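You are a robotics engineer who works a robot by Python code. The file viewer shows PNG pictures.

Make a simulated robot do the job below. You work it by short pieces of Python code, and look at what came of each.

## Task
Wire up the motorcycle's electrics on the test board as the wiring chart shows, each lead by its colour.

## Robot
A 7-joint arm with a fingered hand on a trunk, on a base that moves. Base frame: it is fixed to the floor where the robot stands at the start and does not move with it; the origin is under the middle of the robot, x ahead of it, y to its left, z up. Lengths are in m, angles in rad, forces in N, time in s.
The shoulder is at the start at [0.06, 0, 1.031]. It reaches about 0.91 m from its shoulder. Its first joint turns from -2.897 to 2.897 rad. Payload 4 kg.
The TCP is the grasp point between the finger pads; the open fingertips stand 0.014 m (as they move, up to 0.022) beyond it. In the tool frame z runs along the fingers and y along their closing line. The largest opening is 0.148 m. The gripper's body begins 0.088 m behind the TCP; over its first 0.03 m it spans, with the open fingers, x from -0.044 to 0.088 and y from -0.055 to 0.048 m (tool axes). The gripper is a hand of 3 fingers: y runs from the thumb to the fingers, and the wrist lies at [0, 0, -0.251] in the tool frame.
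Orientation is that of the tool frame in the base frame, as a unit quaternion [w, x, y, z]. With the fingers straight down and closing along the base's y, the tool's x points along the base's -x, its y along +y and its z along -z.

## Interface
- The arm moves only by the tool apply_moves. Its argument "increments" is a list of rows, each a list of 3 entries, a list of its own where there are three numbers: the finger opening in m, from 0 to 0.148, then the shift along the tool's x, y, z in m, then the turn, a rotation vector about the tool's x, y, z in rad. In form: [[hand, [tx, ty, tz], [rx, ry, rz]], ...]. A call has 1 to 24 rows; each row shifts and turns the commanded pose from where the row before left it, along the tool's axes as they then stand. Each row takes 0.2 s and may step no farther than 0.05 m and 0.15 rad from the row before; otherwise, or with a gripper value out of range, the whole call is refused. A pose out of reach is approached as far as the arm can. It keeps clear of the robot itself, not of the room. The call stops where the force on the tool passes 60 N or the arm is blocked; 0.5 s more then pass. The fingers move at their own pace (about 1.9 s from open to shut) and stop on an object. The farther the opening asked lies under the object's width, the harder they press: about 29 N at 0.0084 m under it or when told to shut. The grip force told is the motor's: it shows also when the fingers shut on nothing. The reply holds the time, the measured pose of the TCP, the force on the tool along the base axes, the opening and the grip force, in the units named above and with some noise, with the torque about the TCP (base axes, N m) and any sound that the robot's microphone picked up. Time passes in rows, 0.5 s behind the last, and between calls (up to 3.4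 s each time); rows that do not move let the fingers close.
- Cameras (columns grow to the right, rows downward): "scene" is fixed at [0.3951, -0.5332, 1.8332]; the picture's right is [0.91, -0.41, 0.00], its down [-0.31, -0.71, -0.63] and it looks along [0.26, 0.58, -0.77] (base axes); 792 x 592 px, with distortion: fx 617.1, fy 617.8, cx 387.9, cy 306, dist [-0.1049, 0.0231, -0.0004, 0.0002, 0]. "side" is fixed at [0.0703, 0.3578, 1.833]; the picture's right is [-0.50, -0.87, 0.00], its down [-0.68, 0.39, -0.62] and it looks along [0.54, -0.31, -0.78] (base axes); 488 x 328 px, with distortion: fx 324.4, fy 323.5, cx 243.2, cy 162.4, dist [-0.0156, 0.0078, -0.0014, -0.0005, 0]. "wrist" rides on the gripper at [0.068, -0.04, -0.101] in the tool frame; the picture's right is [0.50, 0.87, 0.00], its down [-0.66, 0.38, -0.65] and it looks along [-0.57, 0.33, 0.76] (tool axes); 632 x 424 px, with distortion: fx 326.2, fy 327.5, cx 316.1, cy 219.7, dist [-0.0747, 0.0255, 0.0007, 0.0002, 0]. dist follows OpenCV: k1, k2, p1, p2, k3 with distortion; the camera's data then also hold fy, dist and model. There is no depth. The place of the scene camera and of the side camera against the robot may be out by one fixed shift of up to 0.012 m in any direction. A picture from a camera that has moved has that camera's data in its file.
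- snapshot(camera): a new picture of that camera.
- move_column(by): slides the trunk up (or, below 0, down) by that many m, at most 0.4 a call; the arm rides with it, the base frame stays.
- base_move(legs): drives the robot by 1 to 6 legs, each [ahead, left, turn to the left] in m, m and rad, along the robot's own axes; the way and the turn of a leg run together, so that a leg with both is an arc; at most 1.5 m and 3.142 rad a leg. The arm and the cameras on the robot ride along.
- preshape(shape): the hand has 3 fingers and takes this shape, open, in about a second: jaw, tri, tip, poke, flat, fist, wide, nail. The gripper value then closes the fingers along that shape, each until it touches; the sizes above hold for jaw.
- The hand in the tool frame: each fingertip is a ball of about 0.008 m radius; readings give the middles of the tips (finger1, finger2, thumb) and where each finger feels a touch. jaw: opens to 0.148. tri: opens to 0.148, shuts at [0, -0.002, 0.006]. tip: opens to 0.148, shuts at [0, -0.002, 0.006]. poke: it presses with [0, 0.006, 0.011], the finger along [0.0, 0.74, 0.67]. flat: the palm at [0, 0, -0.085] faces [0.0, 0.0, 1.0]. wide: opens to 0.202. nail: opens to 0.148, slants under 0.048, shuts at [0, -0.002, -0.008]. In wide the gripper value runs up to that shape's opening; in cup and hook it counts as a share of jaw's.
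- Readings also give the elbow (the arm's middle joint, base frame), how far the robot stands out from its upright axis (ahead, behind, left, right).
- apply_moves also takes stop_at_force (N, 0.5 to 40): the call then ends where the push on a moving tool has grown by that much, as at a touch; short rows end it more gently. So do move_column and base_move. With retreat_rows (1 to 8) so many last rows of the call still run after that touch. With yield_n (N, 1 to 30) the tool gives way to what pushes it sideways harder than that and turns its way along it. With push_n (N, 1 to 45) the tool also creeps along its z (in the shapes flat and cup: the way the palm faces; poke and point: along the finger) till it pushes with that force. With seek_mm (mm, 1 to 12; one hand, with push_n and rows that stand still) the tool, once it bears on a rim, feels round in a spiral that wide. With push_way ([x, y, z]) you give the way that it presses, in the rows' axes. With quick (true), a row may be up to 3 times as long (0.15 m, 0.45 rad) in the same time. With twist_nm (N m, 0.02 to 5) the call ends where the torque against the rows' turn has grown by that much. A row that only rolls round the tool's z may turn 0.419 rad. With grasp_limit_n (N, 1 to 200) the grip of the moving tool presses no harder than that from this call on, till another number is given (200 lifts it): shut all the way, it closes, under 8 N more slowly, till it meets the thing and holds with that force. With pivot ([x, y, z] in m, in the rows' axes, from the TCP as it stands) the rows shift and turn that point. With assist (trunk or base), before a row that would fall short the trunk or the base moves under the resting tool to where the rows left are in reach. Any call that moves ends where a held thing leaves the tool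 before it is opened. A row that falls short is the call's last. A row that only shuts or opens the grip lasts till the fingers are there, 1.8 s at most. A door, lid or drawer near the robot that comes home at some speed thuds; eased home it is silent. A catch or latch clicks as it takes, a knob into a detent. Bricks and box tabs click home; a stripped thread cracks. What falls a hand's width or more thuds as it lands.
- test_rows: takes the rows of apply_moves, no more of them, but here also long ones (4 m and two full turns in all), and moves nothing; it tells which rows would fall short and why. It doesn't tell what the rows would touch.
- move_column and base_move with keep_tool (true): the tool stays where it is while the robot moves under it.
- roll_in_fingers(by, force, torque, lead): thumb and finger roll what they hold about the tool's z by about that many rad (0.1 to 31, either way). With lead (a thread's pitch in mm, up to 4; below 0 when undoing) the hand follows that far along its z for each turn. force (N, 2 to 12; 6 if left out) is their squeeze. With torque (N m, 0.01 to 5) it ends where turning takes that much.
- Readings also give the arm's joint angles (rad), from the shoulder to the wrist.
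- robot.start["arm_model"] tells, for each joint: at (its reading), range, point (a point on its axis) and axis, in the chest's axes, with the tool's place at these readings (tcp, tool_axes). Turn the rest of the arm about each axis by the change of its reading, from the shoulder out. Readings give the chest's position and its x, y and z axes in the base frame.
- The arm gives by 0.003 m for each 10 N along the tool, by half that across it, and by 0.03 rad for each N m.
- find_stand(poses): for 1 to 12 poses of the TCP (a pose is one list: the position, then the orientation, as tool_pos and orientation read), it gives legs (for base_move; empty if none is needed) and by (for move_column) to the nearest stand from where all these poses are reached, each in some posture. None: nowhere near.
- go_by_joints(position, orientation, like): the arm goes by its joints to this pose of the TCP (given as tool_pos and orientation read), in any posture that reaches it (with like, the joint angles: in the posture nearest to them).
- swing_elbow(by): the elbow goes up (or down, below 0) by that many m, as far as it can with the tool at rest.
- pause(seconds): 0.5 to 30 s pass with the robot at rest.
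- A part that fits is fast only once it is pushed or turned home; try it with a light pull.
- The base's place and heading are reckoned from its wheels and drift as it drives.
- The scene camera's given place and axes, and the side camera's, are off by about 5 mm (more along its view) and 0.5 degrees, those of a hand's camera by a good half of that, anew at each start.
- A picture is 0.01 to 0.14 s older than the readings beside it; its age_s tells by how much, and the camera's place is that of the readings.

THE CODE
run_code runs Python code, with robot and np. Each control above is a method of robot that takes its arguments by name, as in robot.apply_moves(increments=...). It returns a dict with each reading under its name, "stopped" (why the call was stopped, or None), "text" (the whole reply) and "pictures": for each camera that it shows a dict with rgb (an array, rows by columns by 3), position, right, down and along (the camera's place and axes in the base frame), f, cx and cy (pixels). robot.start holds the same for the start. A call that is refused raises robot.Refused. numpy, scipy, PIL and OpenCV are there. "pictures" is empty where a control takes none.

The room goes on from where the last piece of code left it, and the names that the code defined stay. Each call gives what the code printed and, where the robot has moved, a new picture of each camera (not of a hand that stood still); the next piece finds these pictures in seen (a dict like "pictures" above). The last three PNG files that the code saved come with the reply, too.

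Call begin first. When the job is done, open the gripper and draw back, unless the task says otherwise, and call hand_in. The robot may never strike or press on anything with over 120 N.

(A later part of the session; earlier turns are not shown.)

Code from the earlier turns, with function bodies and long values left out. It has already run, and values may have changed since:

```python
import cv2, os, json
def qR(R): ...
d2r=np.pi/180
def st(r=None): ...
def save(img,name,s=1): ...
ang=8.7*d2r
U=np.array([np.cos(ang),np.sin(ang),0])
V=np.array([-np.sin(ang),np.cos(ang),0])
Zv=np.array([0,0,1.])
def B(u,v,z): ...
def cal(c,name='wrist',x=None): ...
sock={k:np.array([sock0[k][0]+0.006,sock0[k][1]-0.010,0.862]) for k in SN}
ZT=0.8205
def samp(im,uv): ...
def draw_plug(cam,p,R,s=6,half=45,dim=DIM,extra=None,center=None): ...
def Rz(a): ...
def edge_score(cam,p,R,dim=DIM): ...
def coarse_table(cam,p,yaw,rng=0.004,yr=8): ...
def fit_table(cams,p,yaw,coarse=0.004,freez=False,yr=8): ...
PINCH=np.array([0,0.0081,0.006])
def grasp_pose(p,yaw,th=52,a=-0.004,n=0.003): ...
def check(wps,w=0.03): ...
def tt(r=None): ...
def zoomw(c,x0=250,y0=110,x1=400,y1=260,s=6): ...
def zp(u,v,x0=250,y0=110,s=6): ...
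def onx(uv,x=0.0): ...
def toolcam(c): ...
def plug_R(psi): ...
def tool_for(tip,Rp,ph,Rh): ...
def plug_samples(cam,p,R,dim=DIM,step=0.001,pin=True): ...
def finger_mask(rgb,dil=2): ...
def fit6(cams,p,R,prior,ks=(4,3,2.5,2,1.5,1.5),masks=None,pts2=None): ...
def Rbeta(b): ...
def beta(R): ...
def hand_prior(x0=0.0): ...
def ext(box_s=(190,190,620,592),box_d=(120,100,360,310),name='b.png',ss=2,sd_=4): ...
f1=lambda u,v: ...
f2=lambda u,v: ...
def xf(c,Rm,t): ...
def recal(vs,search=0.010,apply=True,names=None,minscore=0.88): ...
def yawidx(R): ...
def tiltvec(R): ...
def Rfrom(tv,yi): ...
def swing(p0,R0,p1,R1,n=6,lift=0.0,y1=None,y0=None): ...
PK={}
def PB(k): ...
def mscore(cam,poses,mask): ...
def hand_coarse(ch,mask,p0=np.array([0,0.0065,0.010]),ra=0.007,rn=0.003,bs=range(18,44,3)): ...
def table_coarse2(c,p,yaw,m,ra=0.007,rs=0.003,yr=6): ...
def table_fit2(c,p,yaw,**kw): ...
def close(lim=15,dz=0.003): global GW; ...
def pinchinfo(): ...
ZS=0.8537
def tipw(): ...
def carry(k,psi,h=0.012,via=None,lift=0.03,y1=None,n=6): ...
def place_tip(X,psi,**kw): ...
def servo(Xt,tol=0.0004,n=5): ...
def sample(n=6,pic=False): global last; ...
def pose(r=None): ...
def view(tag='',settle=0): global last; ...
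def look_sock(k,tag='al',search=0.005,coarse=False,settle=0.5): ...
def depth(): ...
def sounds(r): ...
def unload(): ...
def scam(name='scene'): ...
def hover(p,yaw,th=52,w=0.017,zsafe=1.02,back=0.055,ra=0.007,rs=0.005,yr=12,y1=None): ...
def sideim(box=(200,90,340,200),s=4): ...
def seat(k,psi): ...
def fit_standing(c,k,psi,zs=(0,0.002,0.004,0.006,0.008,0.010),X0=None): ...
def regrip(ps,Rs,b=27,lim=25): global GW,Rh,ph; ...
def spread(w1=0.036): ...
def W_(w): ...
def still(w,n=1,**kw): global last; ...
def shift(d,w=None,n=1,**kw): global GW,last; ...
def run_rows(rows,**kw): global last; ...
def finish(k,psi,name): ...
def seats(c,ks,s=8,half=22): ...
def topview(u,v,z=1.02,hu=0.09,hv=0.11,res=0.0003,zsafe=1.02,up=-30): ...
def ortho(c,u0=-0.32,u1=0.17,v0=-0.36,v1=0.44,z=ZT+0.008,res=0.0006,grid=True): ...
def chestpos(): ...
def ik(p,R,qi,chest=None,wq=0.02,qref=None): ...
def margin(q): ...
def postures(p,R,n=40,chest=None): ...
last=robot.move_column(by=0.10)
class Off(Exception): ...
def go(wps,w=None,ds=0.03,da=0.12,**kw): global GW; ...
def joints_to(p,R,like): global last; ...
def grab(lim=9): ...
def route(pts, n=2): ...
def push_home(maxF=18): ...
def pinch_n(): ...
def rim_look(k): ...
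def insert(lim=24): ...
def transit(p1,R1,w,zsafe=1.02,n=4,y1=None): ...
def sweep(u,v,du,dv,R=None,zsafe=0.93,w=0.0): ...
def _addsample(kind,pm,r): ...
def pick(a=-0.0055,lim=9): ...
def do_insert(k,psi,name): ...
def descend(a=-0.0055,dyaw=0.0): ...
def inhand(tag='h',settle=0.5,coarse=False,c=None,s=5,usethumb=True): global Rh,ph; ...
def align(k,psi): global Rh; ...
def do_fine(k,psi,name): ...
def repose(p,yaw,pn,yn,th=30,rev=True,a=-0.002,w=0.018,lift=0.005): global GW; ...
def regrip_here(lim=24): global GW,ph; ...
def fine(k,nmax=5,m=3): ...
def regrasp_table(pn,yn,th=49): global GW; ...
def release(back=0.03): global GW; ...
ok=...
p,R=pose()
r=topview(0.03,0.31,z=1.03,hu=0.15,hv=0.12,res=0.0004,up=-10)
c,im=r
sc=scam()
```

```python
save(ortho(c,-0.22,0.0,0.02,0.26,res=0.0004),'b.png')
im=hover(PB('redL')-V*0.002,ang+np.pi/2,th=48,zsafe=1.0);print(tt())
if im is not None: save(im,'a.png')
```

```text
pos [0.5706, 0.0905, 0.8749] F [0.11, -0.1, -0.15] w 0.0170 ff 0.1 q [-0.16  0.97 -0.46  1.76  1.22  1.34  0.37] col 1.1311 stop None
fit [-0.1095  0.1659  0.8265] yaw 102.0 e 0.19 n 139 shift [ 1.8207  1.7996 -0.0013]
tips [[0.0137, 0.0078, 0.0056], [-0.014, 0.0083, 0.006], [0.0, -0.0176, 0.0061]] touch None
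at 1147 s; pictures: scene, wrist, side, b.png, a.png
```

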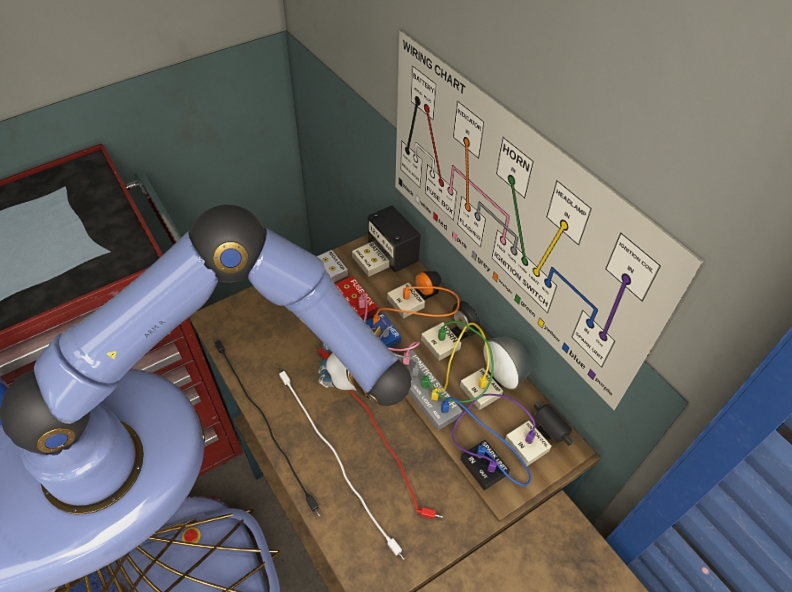

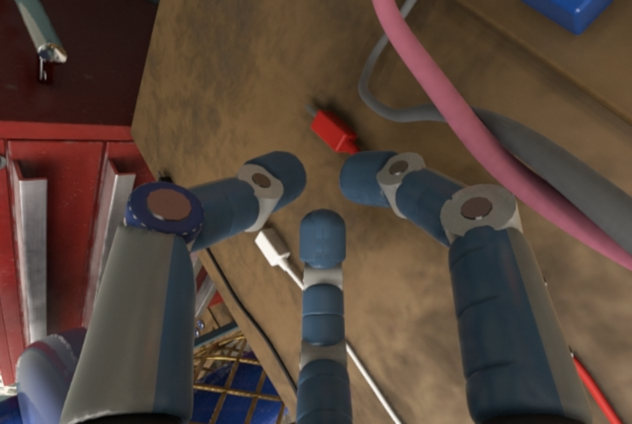

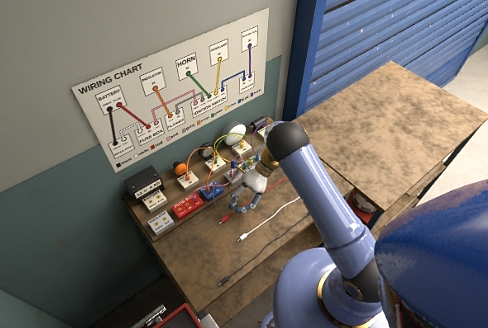

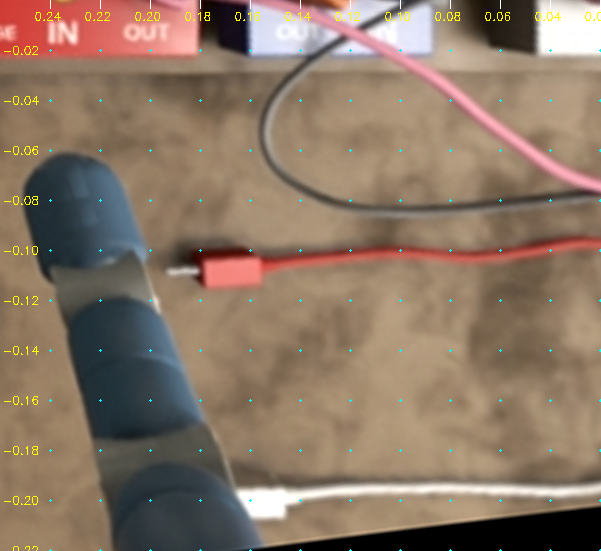

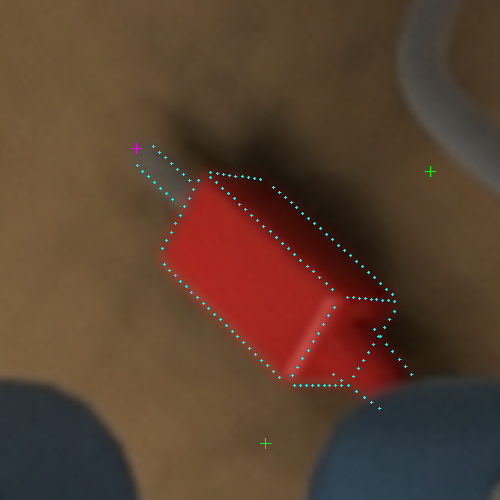

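```python
ok,ims=pick();print(ok,tt())
save(np.hstack([cv2.resize(i,(400,400)) for i in ims]),'a.png')
```

```text
refit shift(plug frame) [ 0.1373 -1.3715 -0.0001] yaw 99.1 e 0.23 n 83
pos [0.571, 0.1338, 0.8394] F [-0.5, -0.4, 1.5] w 0.0172 ff 0.0 q [-0.21  1.05 -0.41  1.72  1.28  1.29  0.35] col 1.1315 stop stopped in row 8: the force on the tool changed by as much as was asked; the commanded pose now lies on the row's line, as far along as the tool got tips [[0.0137, 0.0078, 0.0056], [-0.014, 0.0083, 0.006], [0.0, -0.0176, 0.0061]] touch [[0.018, 0.015, 0.0106], None, None]
pinch in plug frame [-4.3862 -1.1234  2.3899]
pos [0.5697, 0.1302, 0.8363] F [0.0, -0.11, 2.72] w 0.0066 ff 9.6 q [-0.21  1.06 -0.41  1.72  1.28  1.29  0.35] col 1.1315 stop None tips [[0.0123, 0.0049, 0.0051], [-0.0113, 0.0049, 0.0052], [-0.0006, -0.0054, 0.0033]] touch [[0.0064, 0.0052, 0.0048], [-0.006, 0.0046, 0.005], [0.0001, -0.0013, 0.0077]]
pos [0.5696, 0.1321, 0.8665] F [0.5, -0.1, 0.6] w 0.0066 ff 8.9 q [-0.22  0.98 -0.42  1.75  1.25  1.3   0.39] col 1.1315 stop None
inhand [0.0003 0.0046 0.0114] beta 32.4 [-0.0457  0.0057] e 0.32 n 73 thumb n 12.8 True tipB [-0.1107  0.1938  0.8508] axis [-0.0853  0.9834]
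pinch a,s,n [-5.4478  0.1112  3.1371] thumb [-1.4404  1.0846 12.8178]
True tips [[0.0123, 0.0049, 0.0051], [-0.0113, 0.0049, 0.0052], [-0.0006, -0.0054, 0.0033]] touch [[0.0063, 0.0044, 0.0041], [-0.0058, 0.0049, 0.0049], [0.0001, 0.0002, 0.007]]
at 1157 s; pictures: scene, wrist, side, a.png
```

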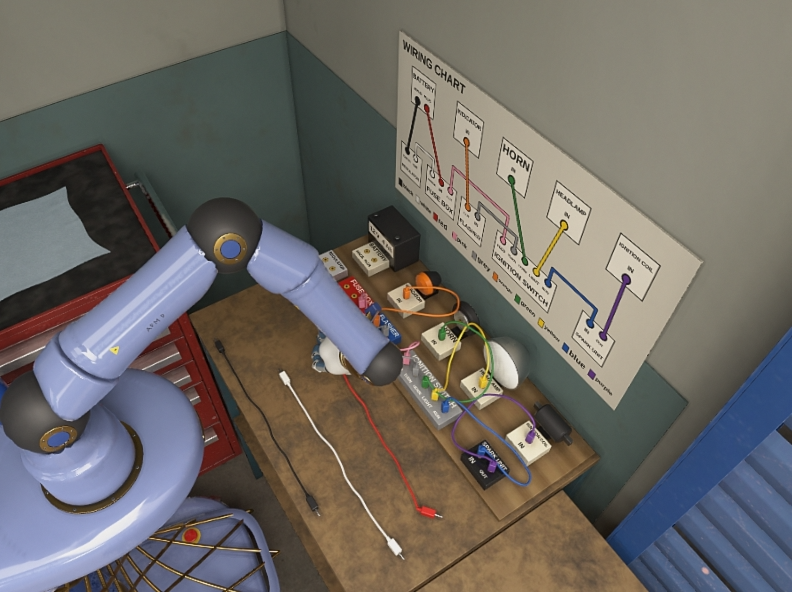

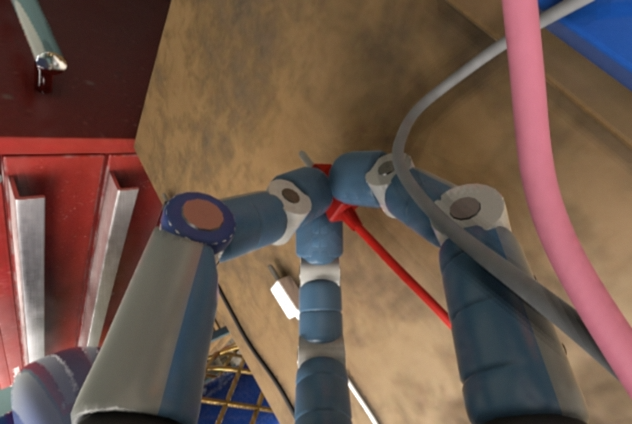

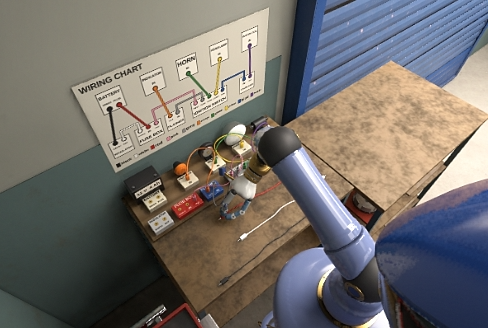

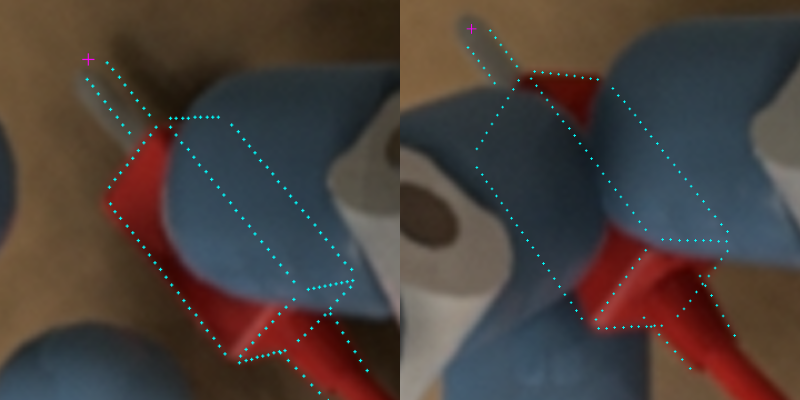

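```python
shift(-U*0.055,0.0,8,stop_at_force=3);print(st())
shift(V*0.04+Zv*0.0,0.0,4,stop_at_force=3);print(st())
c=view('w',0.5)
```

```text
pos [0.5144, 0.1224, 0.8662] F [0.3, 0.2, -0.2] w 0.0066 ff 8.9 q [-0.23  0.92 -0.44  1.96  1.26  1.26  0.24] col 1.1324 stop None
pos [0.5091, 0.1631, 0.8648] F [-0.2, -0.5, -0.3] w 0.0066 ff 9.1 q [-0.29  0.89 -0.39  2.    1.32  1.2   0.27] col 1.1324 stop None
at 1162 s; pictures: scene, wrist, side
```

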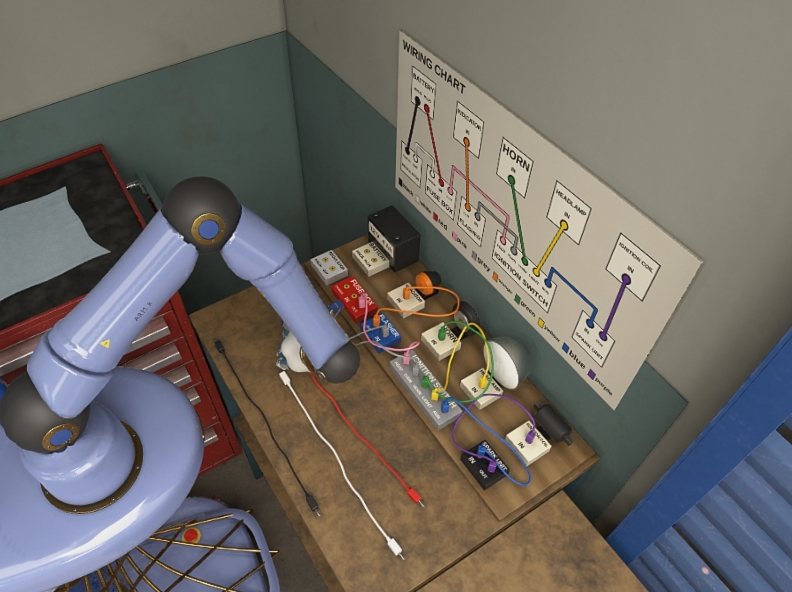

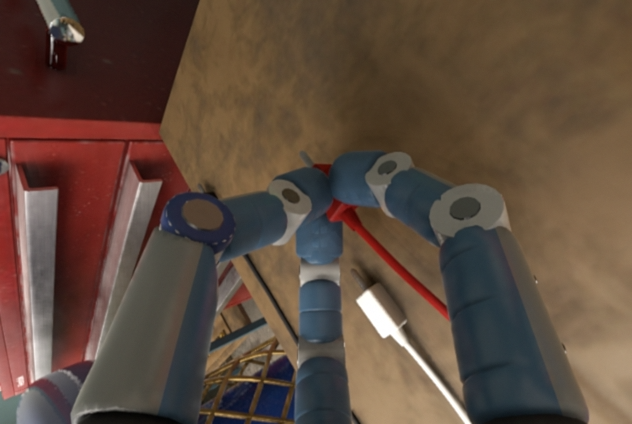

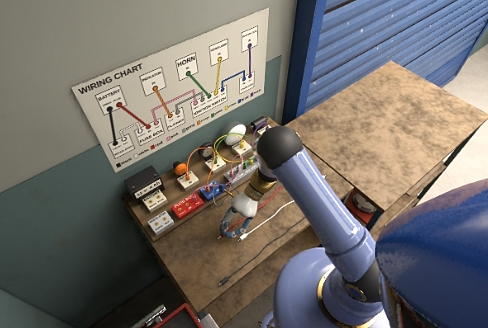

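```python
ok=route([(B(-0.155,0.42,0.87),-82,0.0),(B(-0.12,0.36,0.93),-62,0.55),(B(-0.06,0.30,0.93),-40,1),(sock['fuse_in']+Zv*0.045,-36,1)],n=3)
print(ok,tt(),last['elbow'])
c,im=inhand(coarse=True);pinchinfo();save(im,'a.png')
```

```text
pos [0.665, 0.2355, 0.9302] F [0.0, 0.4, -0.9] w 0.0048 ff 9.0 q [-1.18  0.98 -0.82  1.53  0.18  0.66  1.2 ] col 1.1321 stop None
True tips [[0.0108, 0.005, 0.0042], [-0.0113, 0.0054, 0.0061], [0.0001, -0.0025, 0.004]] touch [[0.0061, 0.0047, 0.0049], [-0.0062, 0.0043, 0.0058], [-0.0004, 0.0021, 0.0065]] [0.2754, 0.2573, 1.2987]
inhand [-0.0001  0.0067  0.0125] beta 31.4 [-0.0098 -0.0051] e 0.25 n 68 thumb n 12.2 True tipB [0.0101 0.2411 0.8981] axis [ 0.003  -0.0185]
pinch a,s,n [-5.4967  0.1836  5.0623] thumb [-2.4687 -0.2328 12.2312]
at 1170 s; pictures: scene, wrist, side, a.png
```

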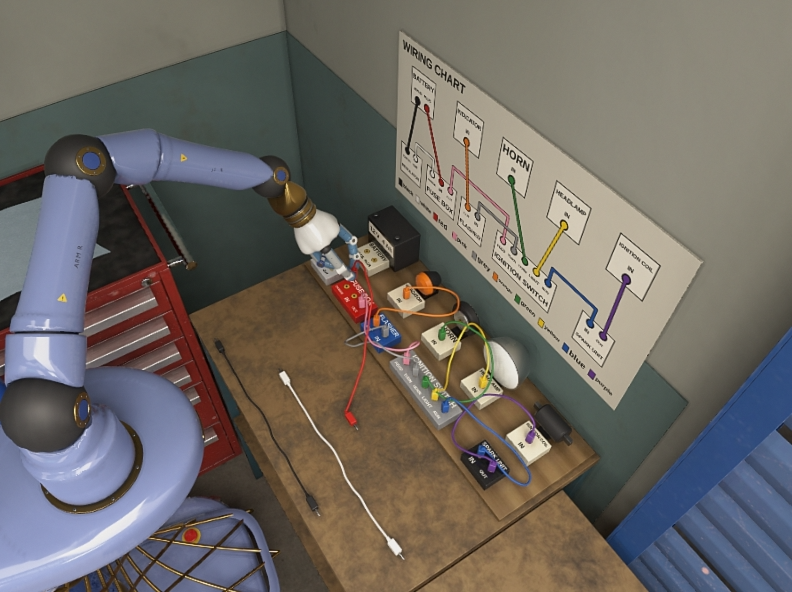

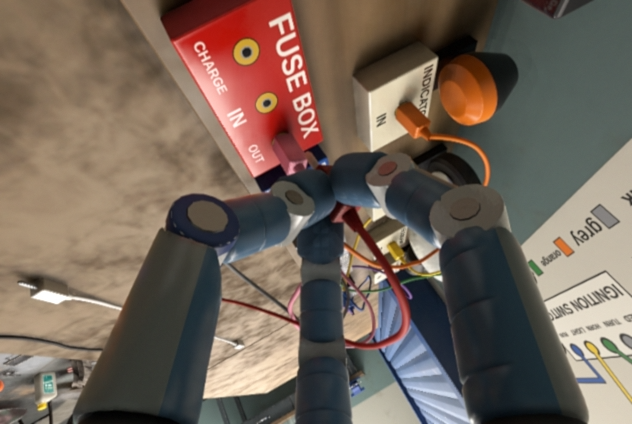

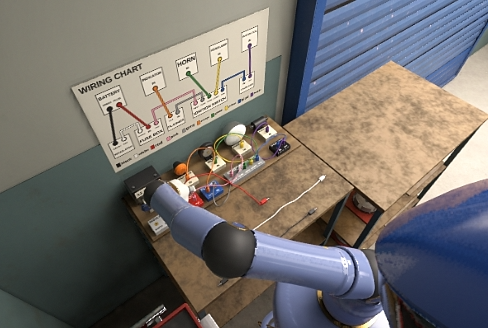

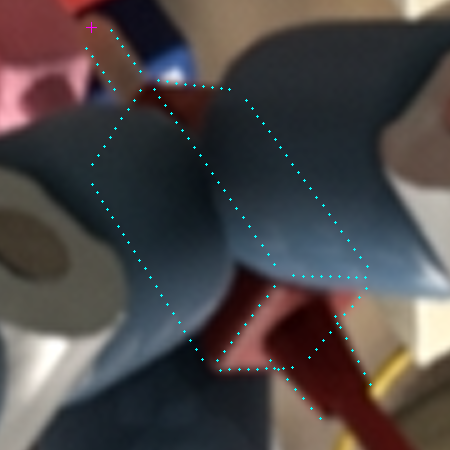

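```python
do_insert('fuse_in',-36,'red')
```

```text
inhand [-0.0001  0.0067  0.0125] beta 31.4 [-0.0105 -0.0049] e 0.25 n 68 thumb n 12.2 True tipB [0.0101 0.2411 0.8981] axis [ 0.0028 -0.0193]
inhand [0.0001 0.0064 0.0122] beta 31.9 [-0.0137 -0.0151] e 0.28 n 72 thumb n 12.9 True tipB [0.0063 0.2423 0.8651] axis [-0.0116  0.0013]
   socket seen at offset [-0.  -1.4] score 0.98 tip-socket (u,v,z) mm [-0.5518  1.3469 11.3531] 6
err(u,v,z) [-0.5982 -0.8397 -5.9565] sd [0.1749 0.0468 0.046 ] beta 31.3 tilt 0.02 s 0.97
err(u,v,z) [-0.2121 -0.0521 -2.9348] sd [0.0116 0.0257 0.0141] beta 31.2 tilt 0.02 s 0.93
pinch a,s,n [-5.6947 -0.0078  5.3557] thumb [-2.9584 -0.259  13.6329]
enter [-0.7, 0.9, 3.1] depth 2.8 None
   [-0.4, 0.1, 2.7] 0.0049 depth 5.2
   [-1.1, 0.2, 4.9] 0.0054 depth 7.3
   [-2.6, 1.3, 7.5] 0.0055 depth 8.6
regrip open [-0.2, 0.6, 0.8] None
regrip closed [-1.8, 0.2, 0.0] 0.0072 tips [[0.0111, 0.0054, 0.0043], [-0.0101, 0.0036, 0.0057], [-0.0006, -0.0059, 0.0041]] touch [[0.0072, 0.0044, 0.005], [-0.0045, 0.0033, 0.0052], [0.0007, -0.002, 0.0067]]
   [-0.9, 0.2, 2.3] 0.0071 depth 8.5 [] 
   [-1.1, -0.4, 6.5] 0.0071 depth 10.0 [] 
   [-1.3, 0.1, 8.6] 0.0071 depth 12.2 [] 
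   [-1.9, 0.2, 8.1] 0.0071 depth 15.1 [] 
   [-2.8, 0.8, 8.0] 0.0065 depth 17.3 ['heard: snap'] 
  home [-2.6, 0.1, 12.9] depth 17.5 []
pull [-0.1, -0.6, 0.0] depth 14.2 []
open [0.8, 0.8, -1.5] 0.0138 tips [[0.0144, 0.0067, 0.0056], [-0.0134, 0.0072, 0.0061], [0.0002, -0.0103, 0.0042]] touch [[0.0067, 0.0067, 0.0049], None, None] []
clear [0.2, 0.0, -0.7] None
seated plug offset [ 0.4236 -1.5596 11.9708] e 0.38 n 140
at 1200 s; pictures: scene, wrist, side, a.png
```

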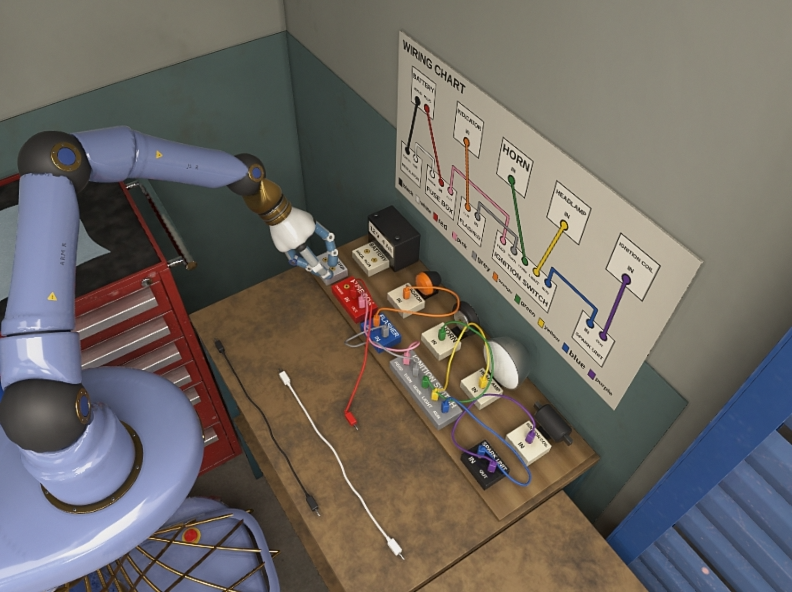

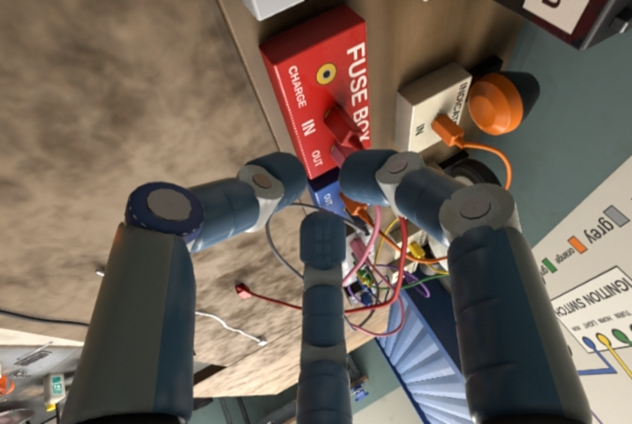

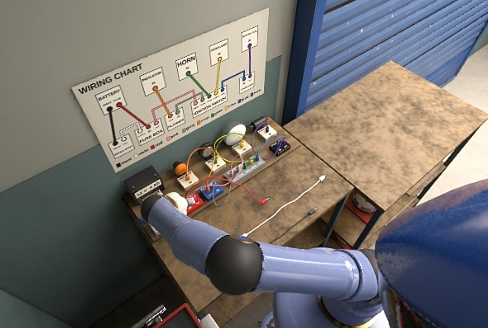

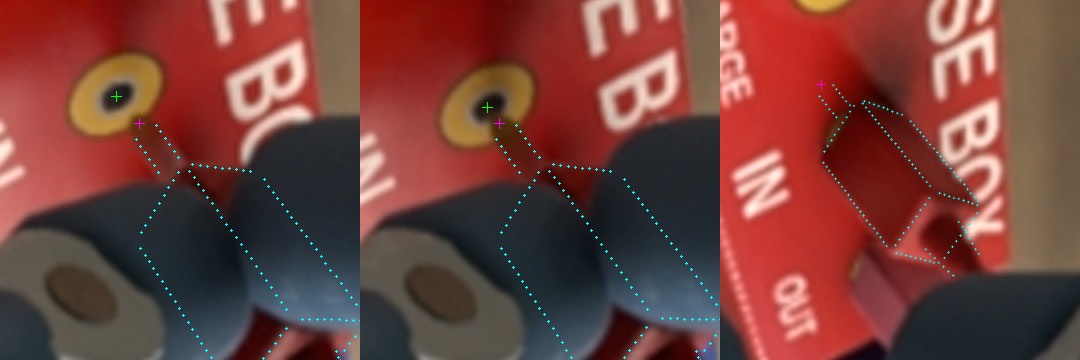

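```python
p,R=pose();go([(p-U*0.05+Zv*0.06,R)],0.05,stop_at_force=5);print(st())
save(ortho(scam(),-0.30,0.0,-0.15,0.35,res=0.0005),'a.png')
```

```text
pos [0.5748, 0.2544, 0.9913] F [-0.2, -0.9, -0.7] w 0.0506 ff 0.0 q [-1.47  0.77 -0.94  1.77  0.1   0.71  1.29] col 1.133 stop None
at 1203 s; pictures: scene, wrist, side, a.png
```

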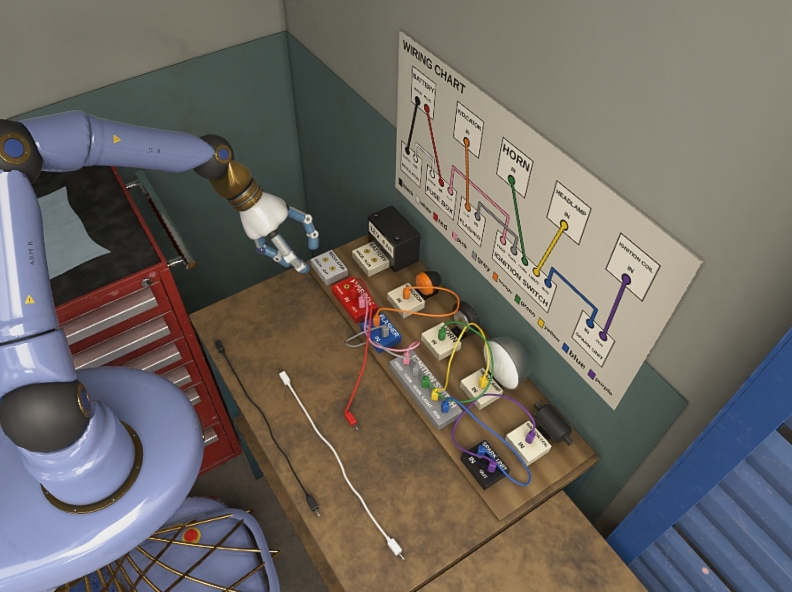

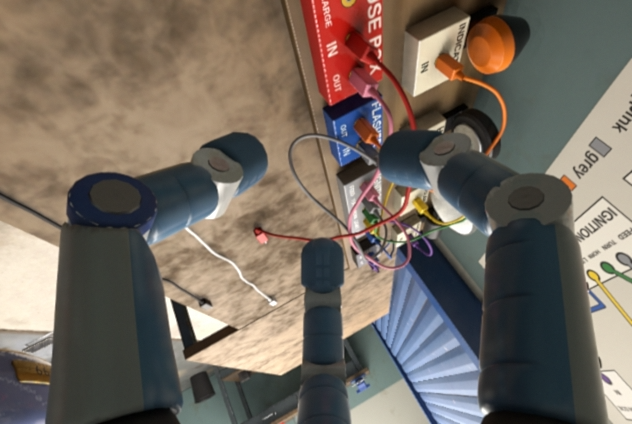

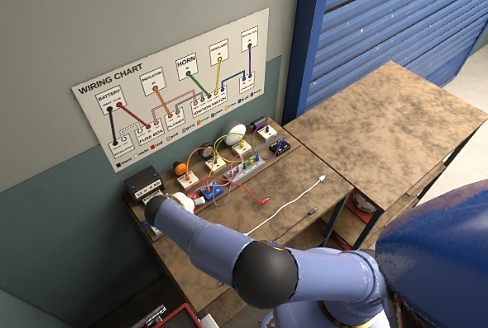

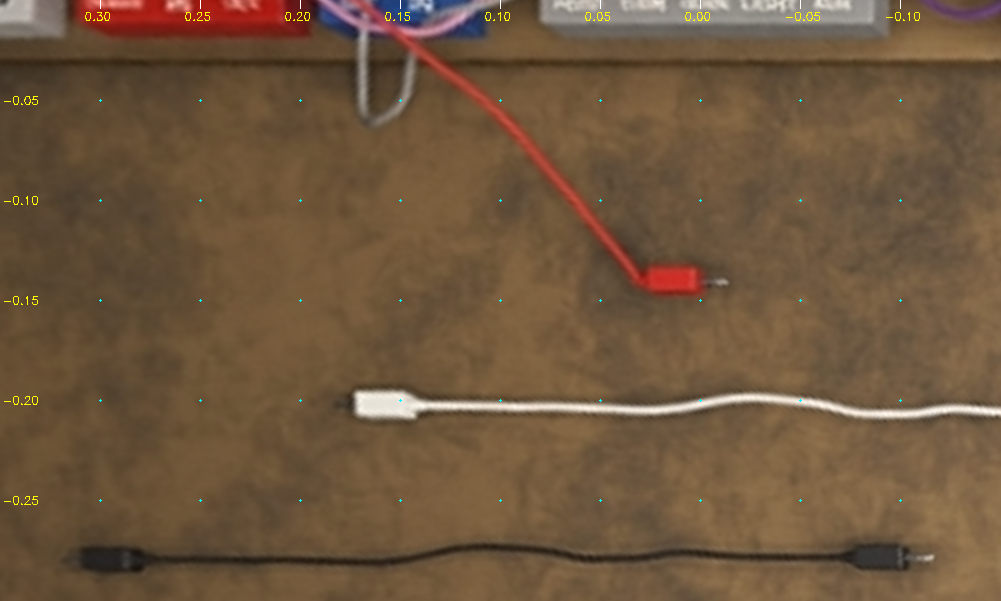

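```python
im=hover(B(-0.138,0.013,ZT+0.006),-81*d2r,th=48,zsafe=1.0,yr=15);print(tt())
if im is not None:
    ok,ims=pick();print(ok,tt())
    save(np.hstack([cv2.resize(i,(400,400)) for i in [im]+ims]),'a.png')
```

```text
pos [0.5556, 0.0224, 0.8775] F [-0.3, 0.01, 0.06] w 0.0159 ff 0.1 q [-0.84  0.91 -0.43  1.87 -0.6   0.84 -0.71] col 1.1332 stop None
fit [-0.1389  0.0146  0.8265] yaw -81.7 e 0.23 n 123 shift [-1.1243  1.4889 -0.0051]
tips [[0.0139, 0.0076, 0.0058], [-0.0149, 0.0085, 0.0058], [-0.0004, -0.0159, 0.0057]] touch None
refit shift(plug frame) [-5.7247 -2.097  -0.0001] yaw -72.6 e 0.28 n 38
refit not used
pos [0.5597, -0.0145, 0.8392] F [-0.8, -0.1, 0.2] w 0.0159 ff 0.1 q [-0.8   1.02 -0.47  1.88 -0.61  0.71 -0.69] col 1.1333 stop stopped in row 8: the force on the tool changed by as much as was asked; the commanded pose now lies on the row's line, as far along as the tool got tips [[0.0139, 0.0076, 0.0058], [-0.0139, 0.0079, 0.0063], [-0.0004, -0.0159, 0.0057]] touch None
pinch in plug frame [-4.953  -0.7888  2.414 ]
pos [0.5598, -0.0141, 0.8371] F [-0.42, 0.53, 2.38] w 0.0000 ff 8.7 q [-0.8   1.02 -0.47  1.87 -0.61  0.71 -0.69] col 1.1333 stop None tips [[0.0048, 0.0021, 0.0077], [-0.0062, 0.0032, 0.0069], [0.0002, -0.0061, 0.0077]] touch None
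pos [0.5599, -0.0176, 0.866] F [0.3, -0.1, -0.2] w 0.0000 ff 8.6 q [-0.8   0.94 -0.48  1.91 -0.62  0.74 -0.72] col 1.1333 stop None
inhand [-0.0002  0.0085  0.007 ] beta 17.7 [-0.0262  0.0022] e 0.27 n 37 thumb n 15.1 False tipB [-0.1393 -0.0045  0.844 ] axis [ 0.017  -0.9112]
pinch a,s,n [2.1481 0.1662 4.088 ] thumb [ 6.4561 -0.4222 15.1482]
True tips [[0.0063, 0.0039, 0.0074], [-0.0071, 0.004, 0.0081], [0.0001, -0.0079, 0.0085]] touch None
at 1220 s; pictures: scene, wrist, side, a.png
```

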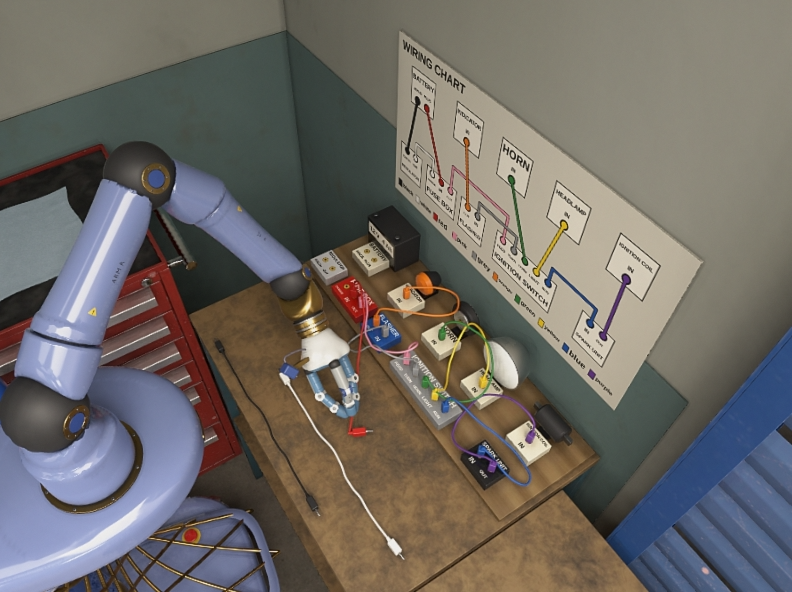

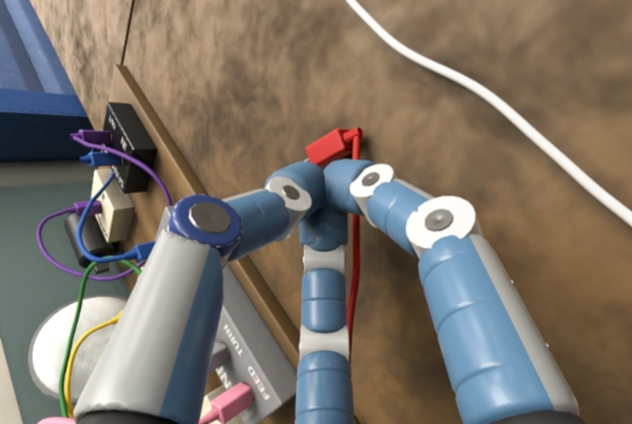

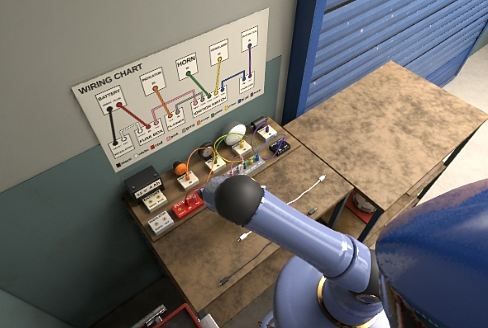

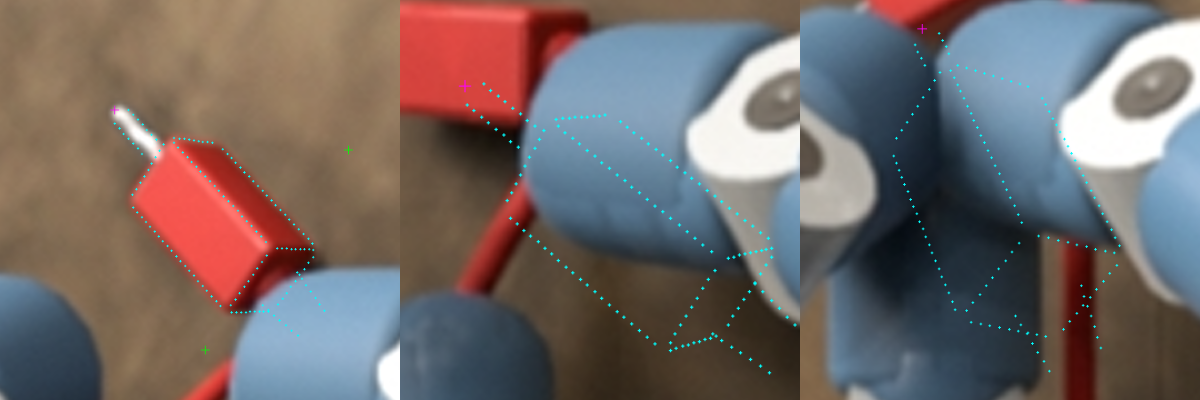

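```python
def pick(a=-0.0055,lim=9):
    try: im,e=descend(a=a)
    except Off as ex: print('ABORT',ex);return False,[np.zeros((400,400,3),np.uint8)]
    ims=[im];ok=False
    if e[2]<0.0045 and abs(e[1])<0.0022:
        ims.append(grab(lim));ok=2<pinch_n()<5.8 and last.get('touch') is not None
    else: print('NOT CLOSED')
    return ok,ims
def descend(a=-0.0055,dyaw=0.0):
    p,yaw,th,w=PK['p'],PK['yaw'],PK['th'],PK['w']
    g,Rg=grasp_pose(p,yaw+dyaw*d2r,th,a)
    go([(g+Zv*0.020,Rg)],w,ds=0.012);go([(g+Zv*0.013,Rg)],w,ds=0.012,stop_at_force=4)
    c=cal(view('mid',0.5))
    p1,y1,e,n=table_fit2(c,p,yaw,yr=9);print('refit shift(plug frame)',Rz(yaw).T@(p1-p)*1000,'yaw %.1f e %.2f n %d'%(y1/d2r,e,n))
    im=draw_plug(c,p1,Rz(y1),4,45)
    if n>45 and e<0.4: p,yaw=p1,(y1+np.angle(np.exp(1j*(yaw-y1)))/2);PK.update(p=p,yaw=yaw)
    else: print('refit failed');return im,np.array([0,0,1.])
    g,Rg=grasp_pose(p,yaw+dyaw*d2r,th,a)
    go([(g+Zv*0.008,Rg)],w,ds=0.006,stop_at_force=4)
    pt,R=pose();d=g-Zv*0.004-pt
    shift(d,w,8,stop_at_force=2.0)
    pt,R=pose();print(st(),tt());e=Rz(yaw).T@(pt+R@PINCH-p);print('pinch in plug frame',e*1000)
    return im,e
shift(-U*0.05+Zv*0.03,0.06,4);shift(-U*0.03+Zv*0.06+V*0.03,0.06,4)
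c=cal(view('w',0.6))
save(np.hstack([ortho(scam(),-0.22,-0.02,-0.1,0.15,res=0.0004),ortho(c,-0.22,-0.02,-0.1,0.15,res=0.0004)]),'a.png')
```

```text
at 1225 s; pictures: scene, wrist, side, a.png
```

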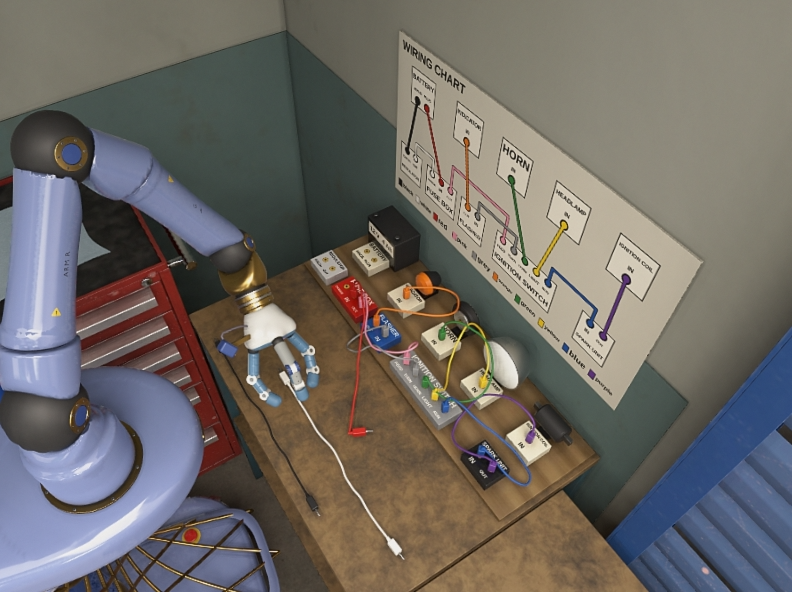

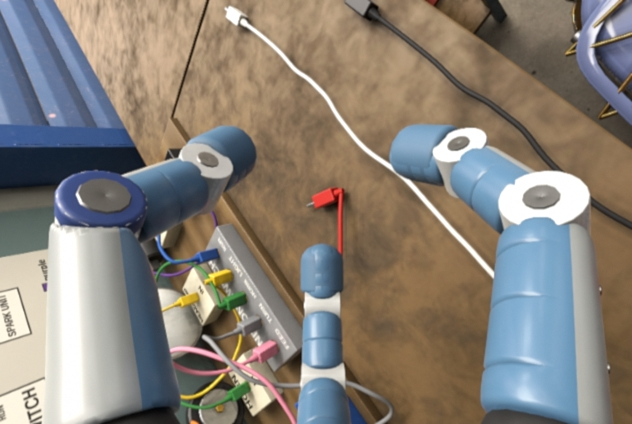

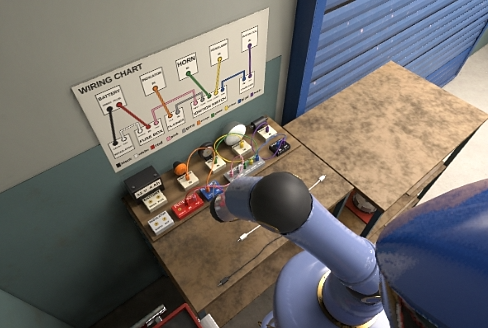

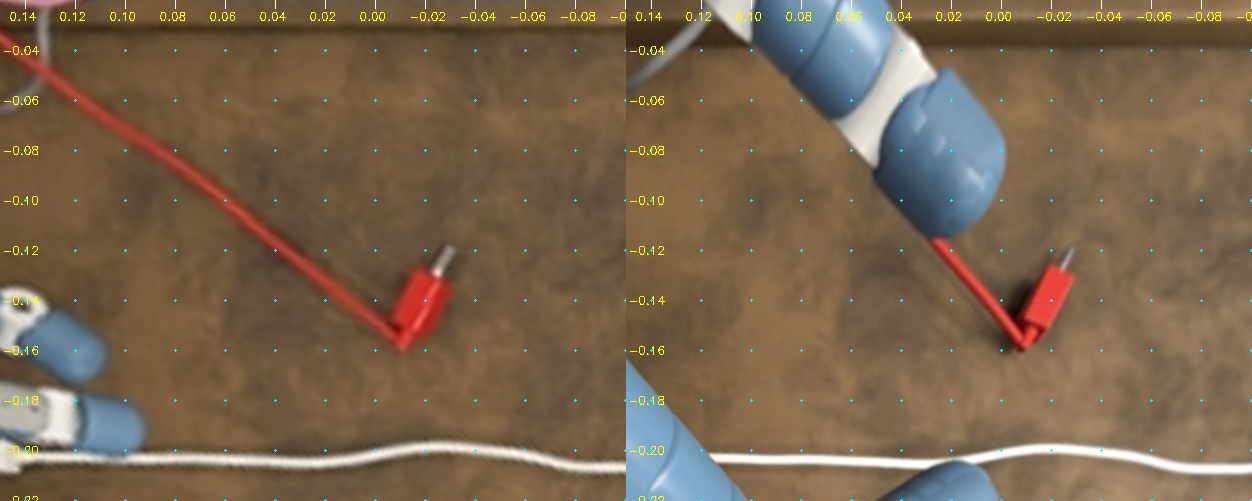

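```python
p0=B(-0.141,-0.018,ZT+0.006);y0=-18*d2r
im=hover(p0,y0,th=30,zsafe=0.93,yr=15,back=0.06);print(tt())
if im is not None: save(im,'a.png')
```

```text
pos [0.5377, -0.0414, 0.8913] F [-0.1, 0.05, -0.11] w 0.0164 ff 0.1 q [-1.    0.87 -1.1   2.5  -0.92 -0.6  -1.6 ] col 1.1332 stop None
fit [-0.1401 -0.0175  0.8265] yaw -17.7 e 0.30 n 145 shift [ 0.7838  0.6192 -0.0012]
tips [[0.0146, 0.0078, 0.004], [-0.0143, 0.0078, 0.006], [0.0006, -0.0158, 0.0057]] touch None
at 1229 s; pictures: scene, wrist, side, a.png
```

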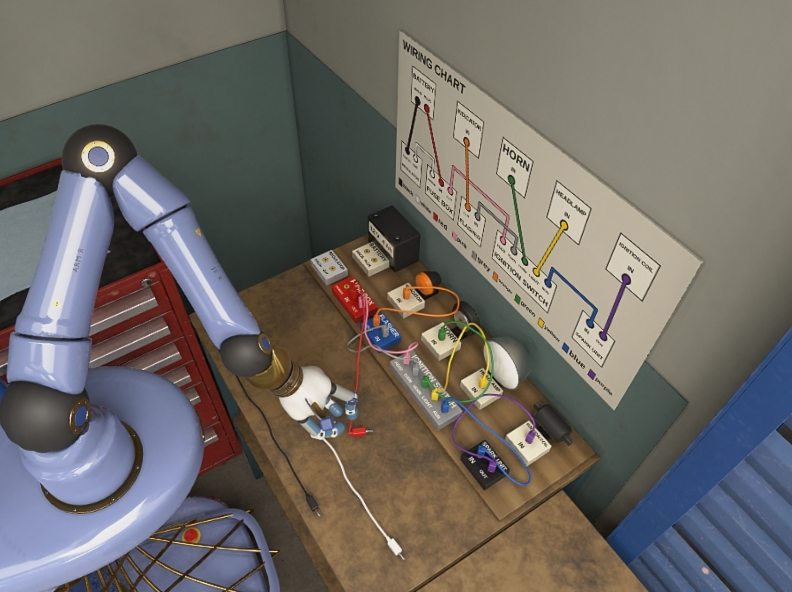

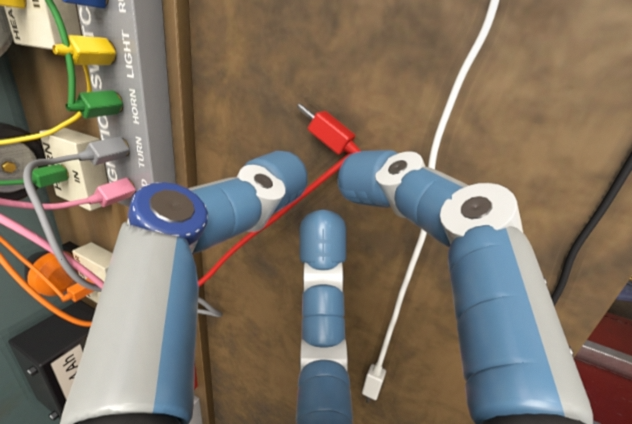

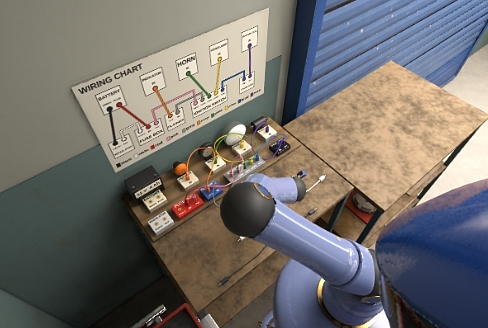

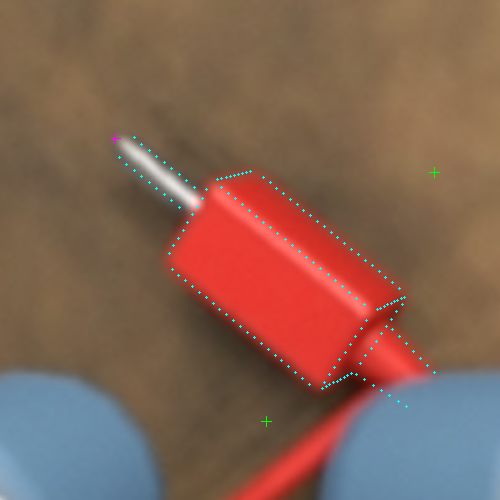

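```python
p0,y0=PK['p'].copy(),PK['yaw']
stub=p0-Rz(y0)[:,0]*0.02;yn=-52*d2r;pn=stub+Rz(yn)[:,0]*0.02
g,Rg=grasp_pose(p0,y0,28,0.005);g2,R2=grasp_pose(pn,yn,28,0.005);g3,R3=grasp_pose(pn,yn,48,-0.0055)
t=check([(g+Zv*0.022,Rg),(g,Rg),(g2,R2),(g2+Zv*0.03,R2),(g3-R3[:,2]*0.055,R3),(g3,R3)],0.018);print(t)
if t.startswith('every'):
    if repose(p0,y0,pn,yn,th=28,rev=False,a=0.005):
        im=hover(pn,yn,th=48,zsafe=0.86,yr=20);save(im,'a.png')
```

```text
every row is in reach
fingertips at the last pose, as now bent (base frame): [[0.543, -0.064, 0.829], [0.565, -0.048, 0.828], [0.564, -0.069, 0.846]]
pinch [ 3.8242 -0.1192  3.5112] pos [0.5725, -0.0526, 0.8389] F [0.4, 0.1, 0.5] w 0.0181 ff 0.1 q [-0.83  1.03 -0.97  2.32 -0.91 -0.63 -1.55] col 1.1327 stop stopped in row 8: the force on the tool changed by as much as was asked; the commanded pose now lies on the row's line, as far along as the tool got tips [[0.0144, 0.0088, 0.0064], [-0.0142, 0.0081, 0.0054], [-0.0004, -0.0166, 0.0064]] touch [[0.0105, 0.0125, 0.0147], None, None]
pos [0.5729, -0.0525, 0.8368] F [-0.12, -0.34, 0.0] w 0.0154 ff 9.5 q [-0.83  1.04 -0.96  2.32 -0.9  -0.63 -1.56] col 1.1327 stop None tips [[0.0111, 0.0046, 0.0044], [-0.012, 0.0043, 0.0038], [0.0, -0.0087, 0.0032]] touch [[0.0065, 0.0049, 0.0033], [-0.0062, 0.0048, 0.0046], [-0.0004, -0.0039, 0.0062]]
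pos [0.564, -0.0681, 0.8401] F [0.2, 0.0, -0.7] w 0.0146 ff 9.5 q [-0.64  0.82 -0.63  2.22 -0.95 -0.   -1.05] col 1.1327 stop None tips [[0.0111, 0.0046, 0.0044], [-0.012, 0.0043, 0.0038], [-0.0007, -0.0079, 0.0036]] touch [[0.0062, 0.0041, 0.0045], [-0.0059, 0.0036, 0.0047], [-0.0001, -0.0031, 0.006]]
pos [0.5637, -0.0684, 0.8666] F [-0.24, 0.04, -0.09] w 0.0493 ff 0.0 q [-0.58  0.7  -0.56  2.23 -0.98  0.09 -1.09] col 1.1327 stop None tips [[0.0282, 0.016, 0.0064], [-0.0284, 0.0169, 0.0054], [0.0008, -0.0331, 0.0056]] touch None
pos [0.5321, -0.0256, 0.8761] F [-0.09, 0.11, -0.09] w 0.0157 ff 0.1 q [-1.33  1.12 -0.98  2.36 -0.74 -0.01 -0.77] col 1.1317 stop None
fit [-0.148  -0.0277  0.8265] yaw -48.3 e 0.27 n 142 shift [ 0.5219 -1.5893 -0.0079]
at 1246 s; pictures: scene, wrist, side, a.png
```

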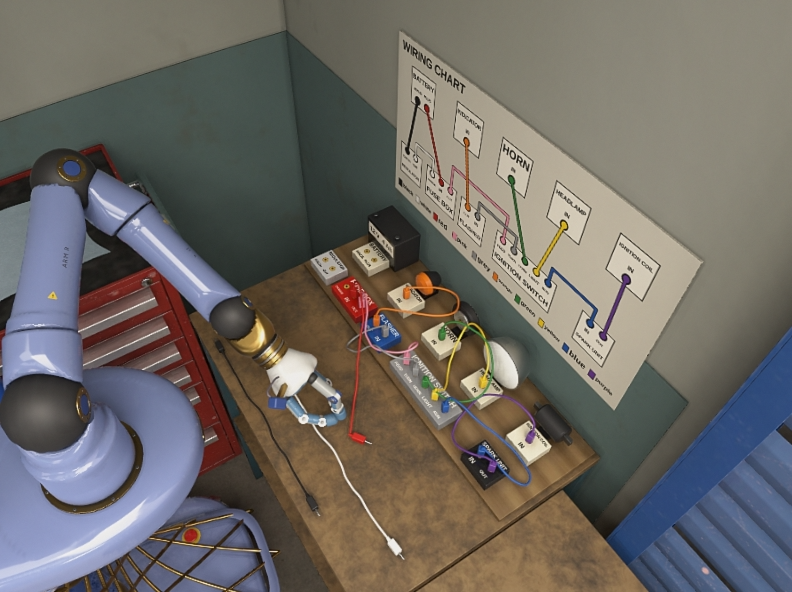

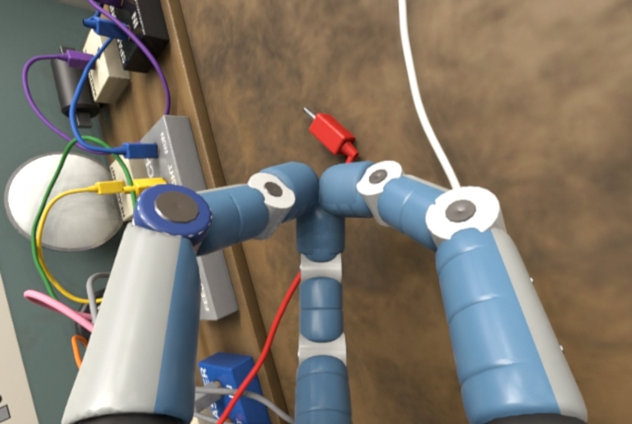

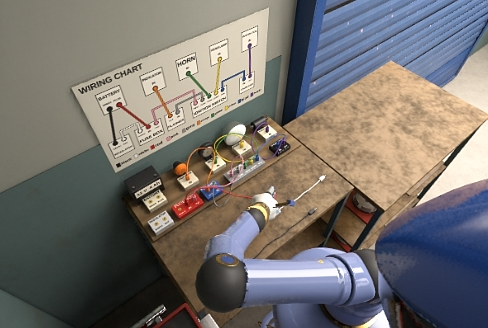

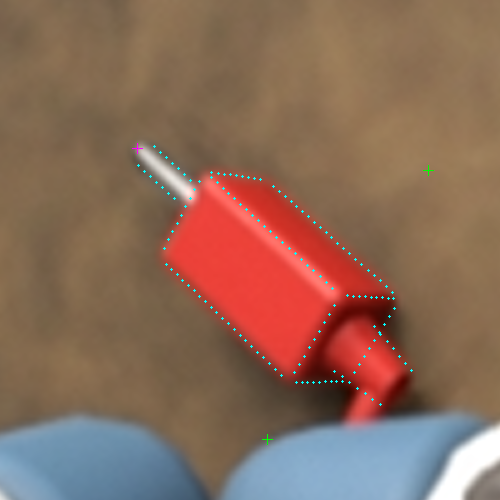

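```python
print(tt(),last['elbow'])
shift(Zv*0.02,0.017,2);still(0.06,4);print(tt());still(0.017,5);print(tt(),last['gripper_width'])
```

```text
tips [[0.0058, 0.0037, 0.0027], [-0.0059, 0.0014, 0.0016], [-0.0004, -0.0101, 0.0032]] touch None [0.2446, 0.2917, 1.2622]
tips [[0.0331, 0.0186, 0.0059], [-0.0329, 0.0178, 0.0057], [0.0004, -0.0376, 0.0067]] touch None
tips [[0.0145, 0.0083, 0.0063], [-0.0139, 0.0087, 0.0059], [0.0003, -0.0161, 0.0062]] touch None 0.0169
at 1251 s; pictures: scene, wrist, side
```

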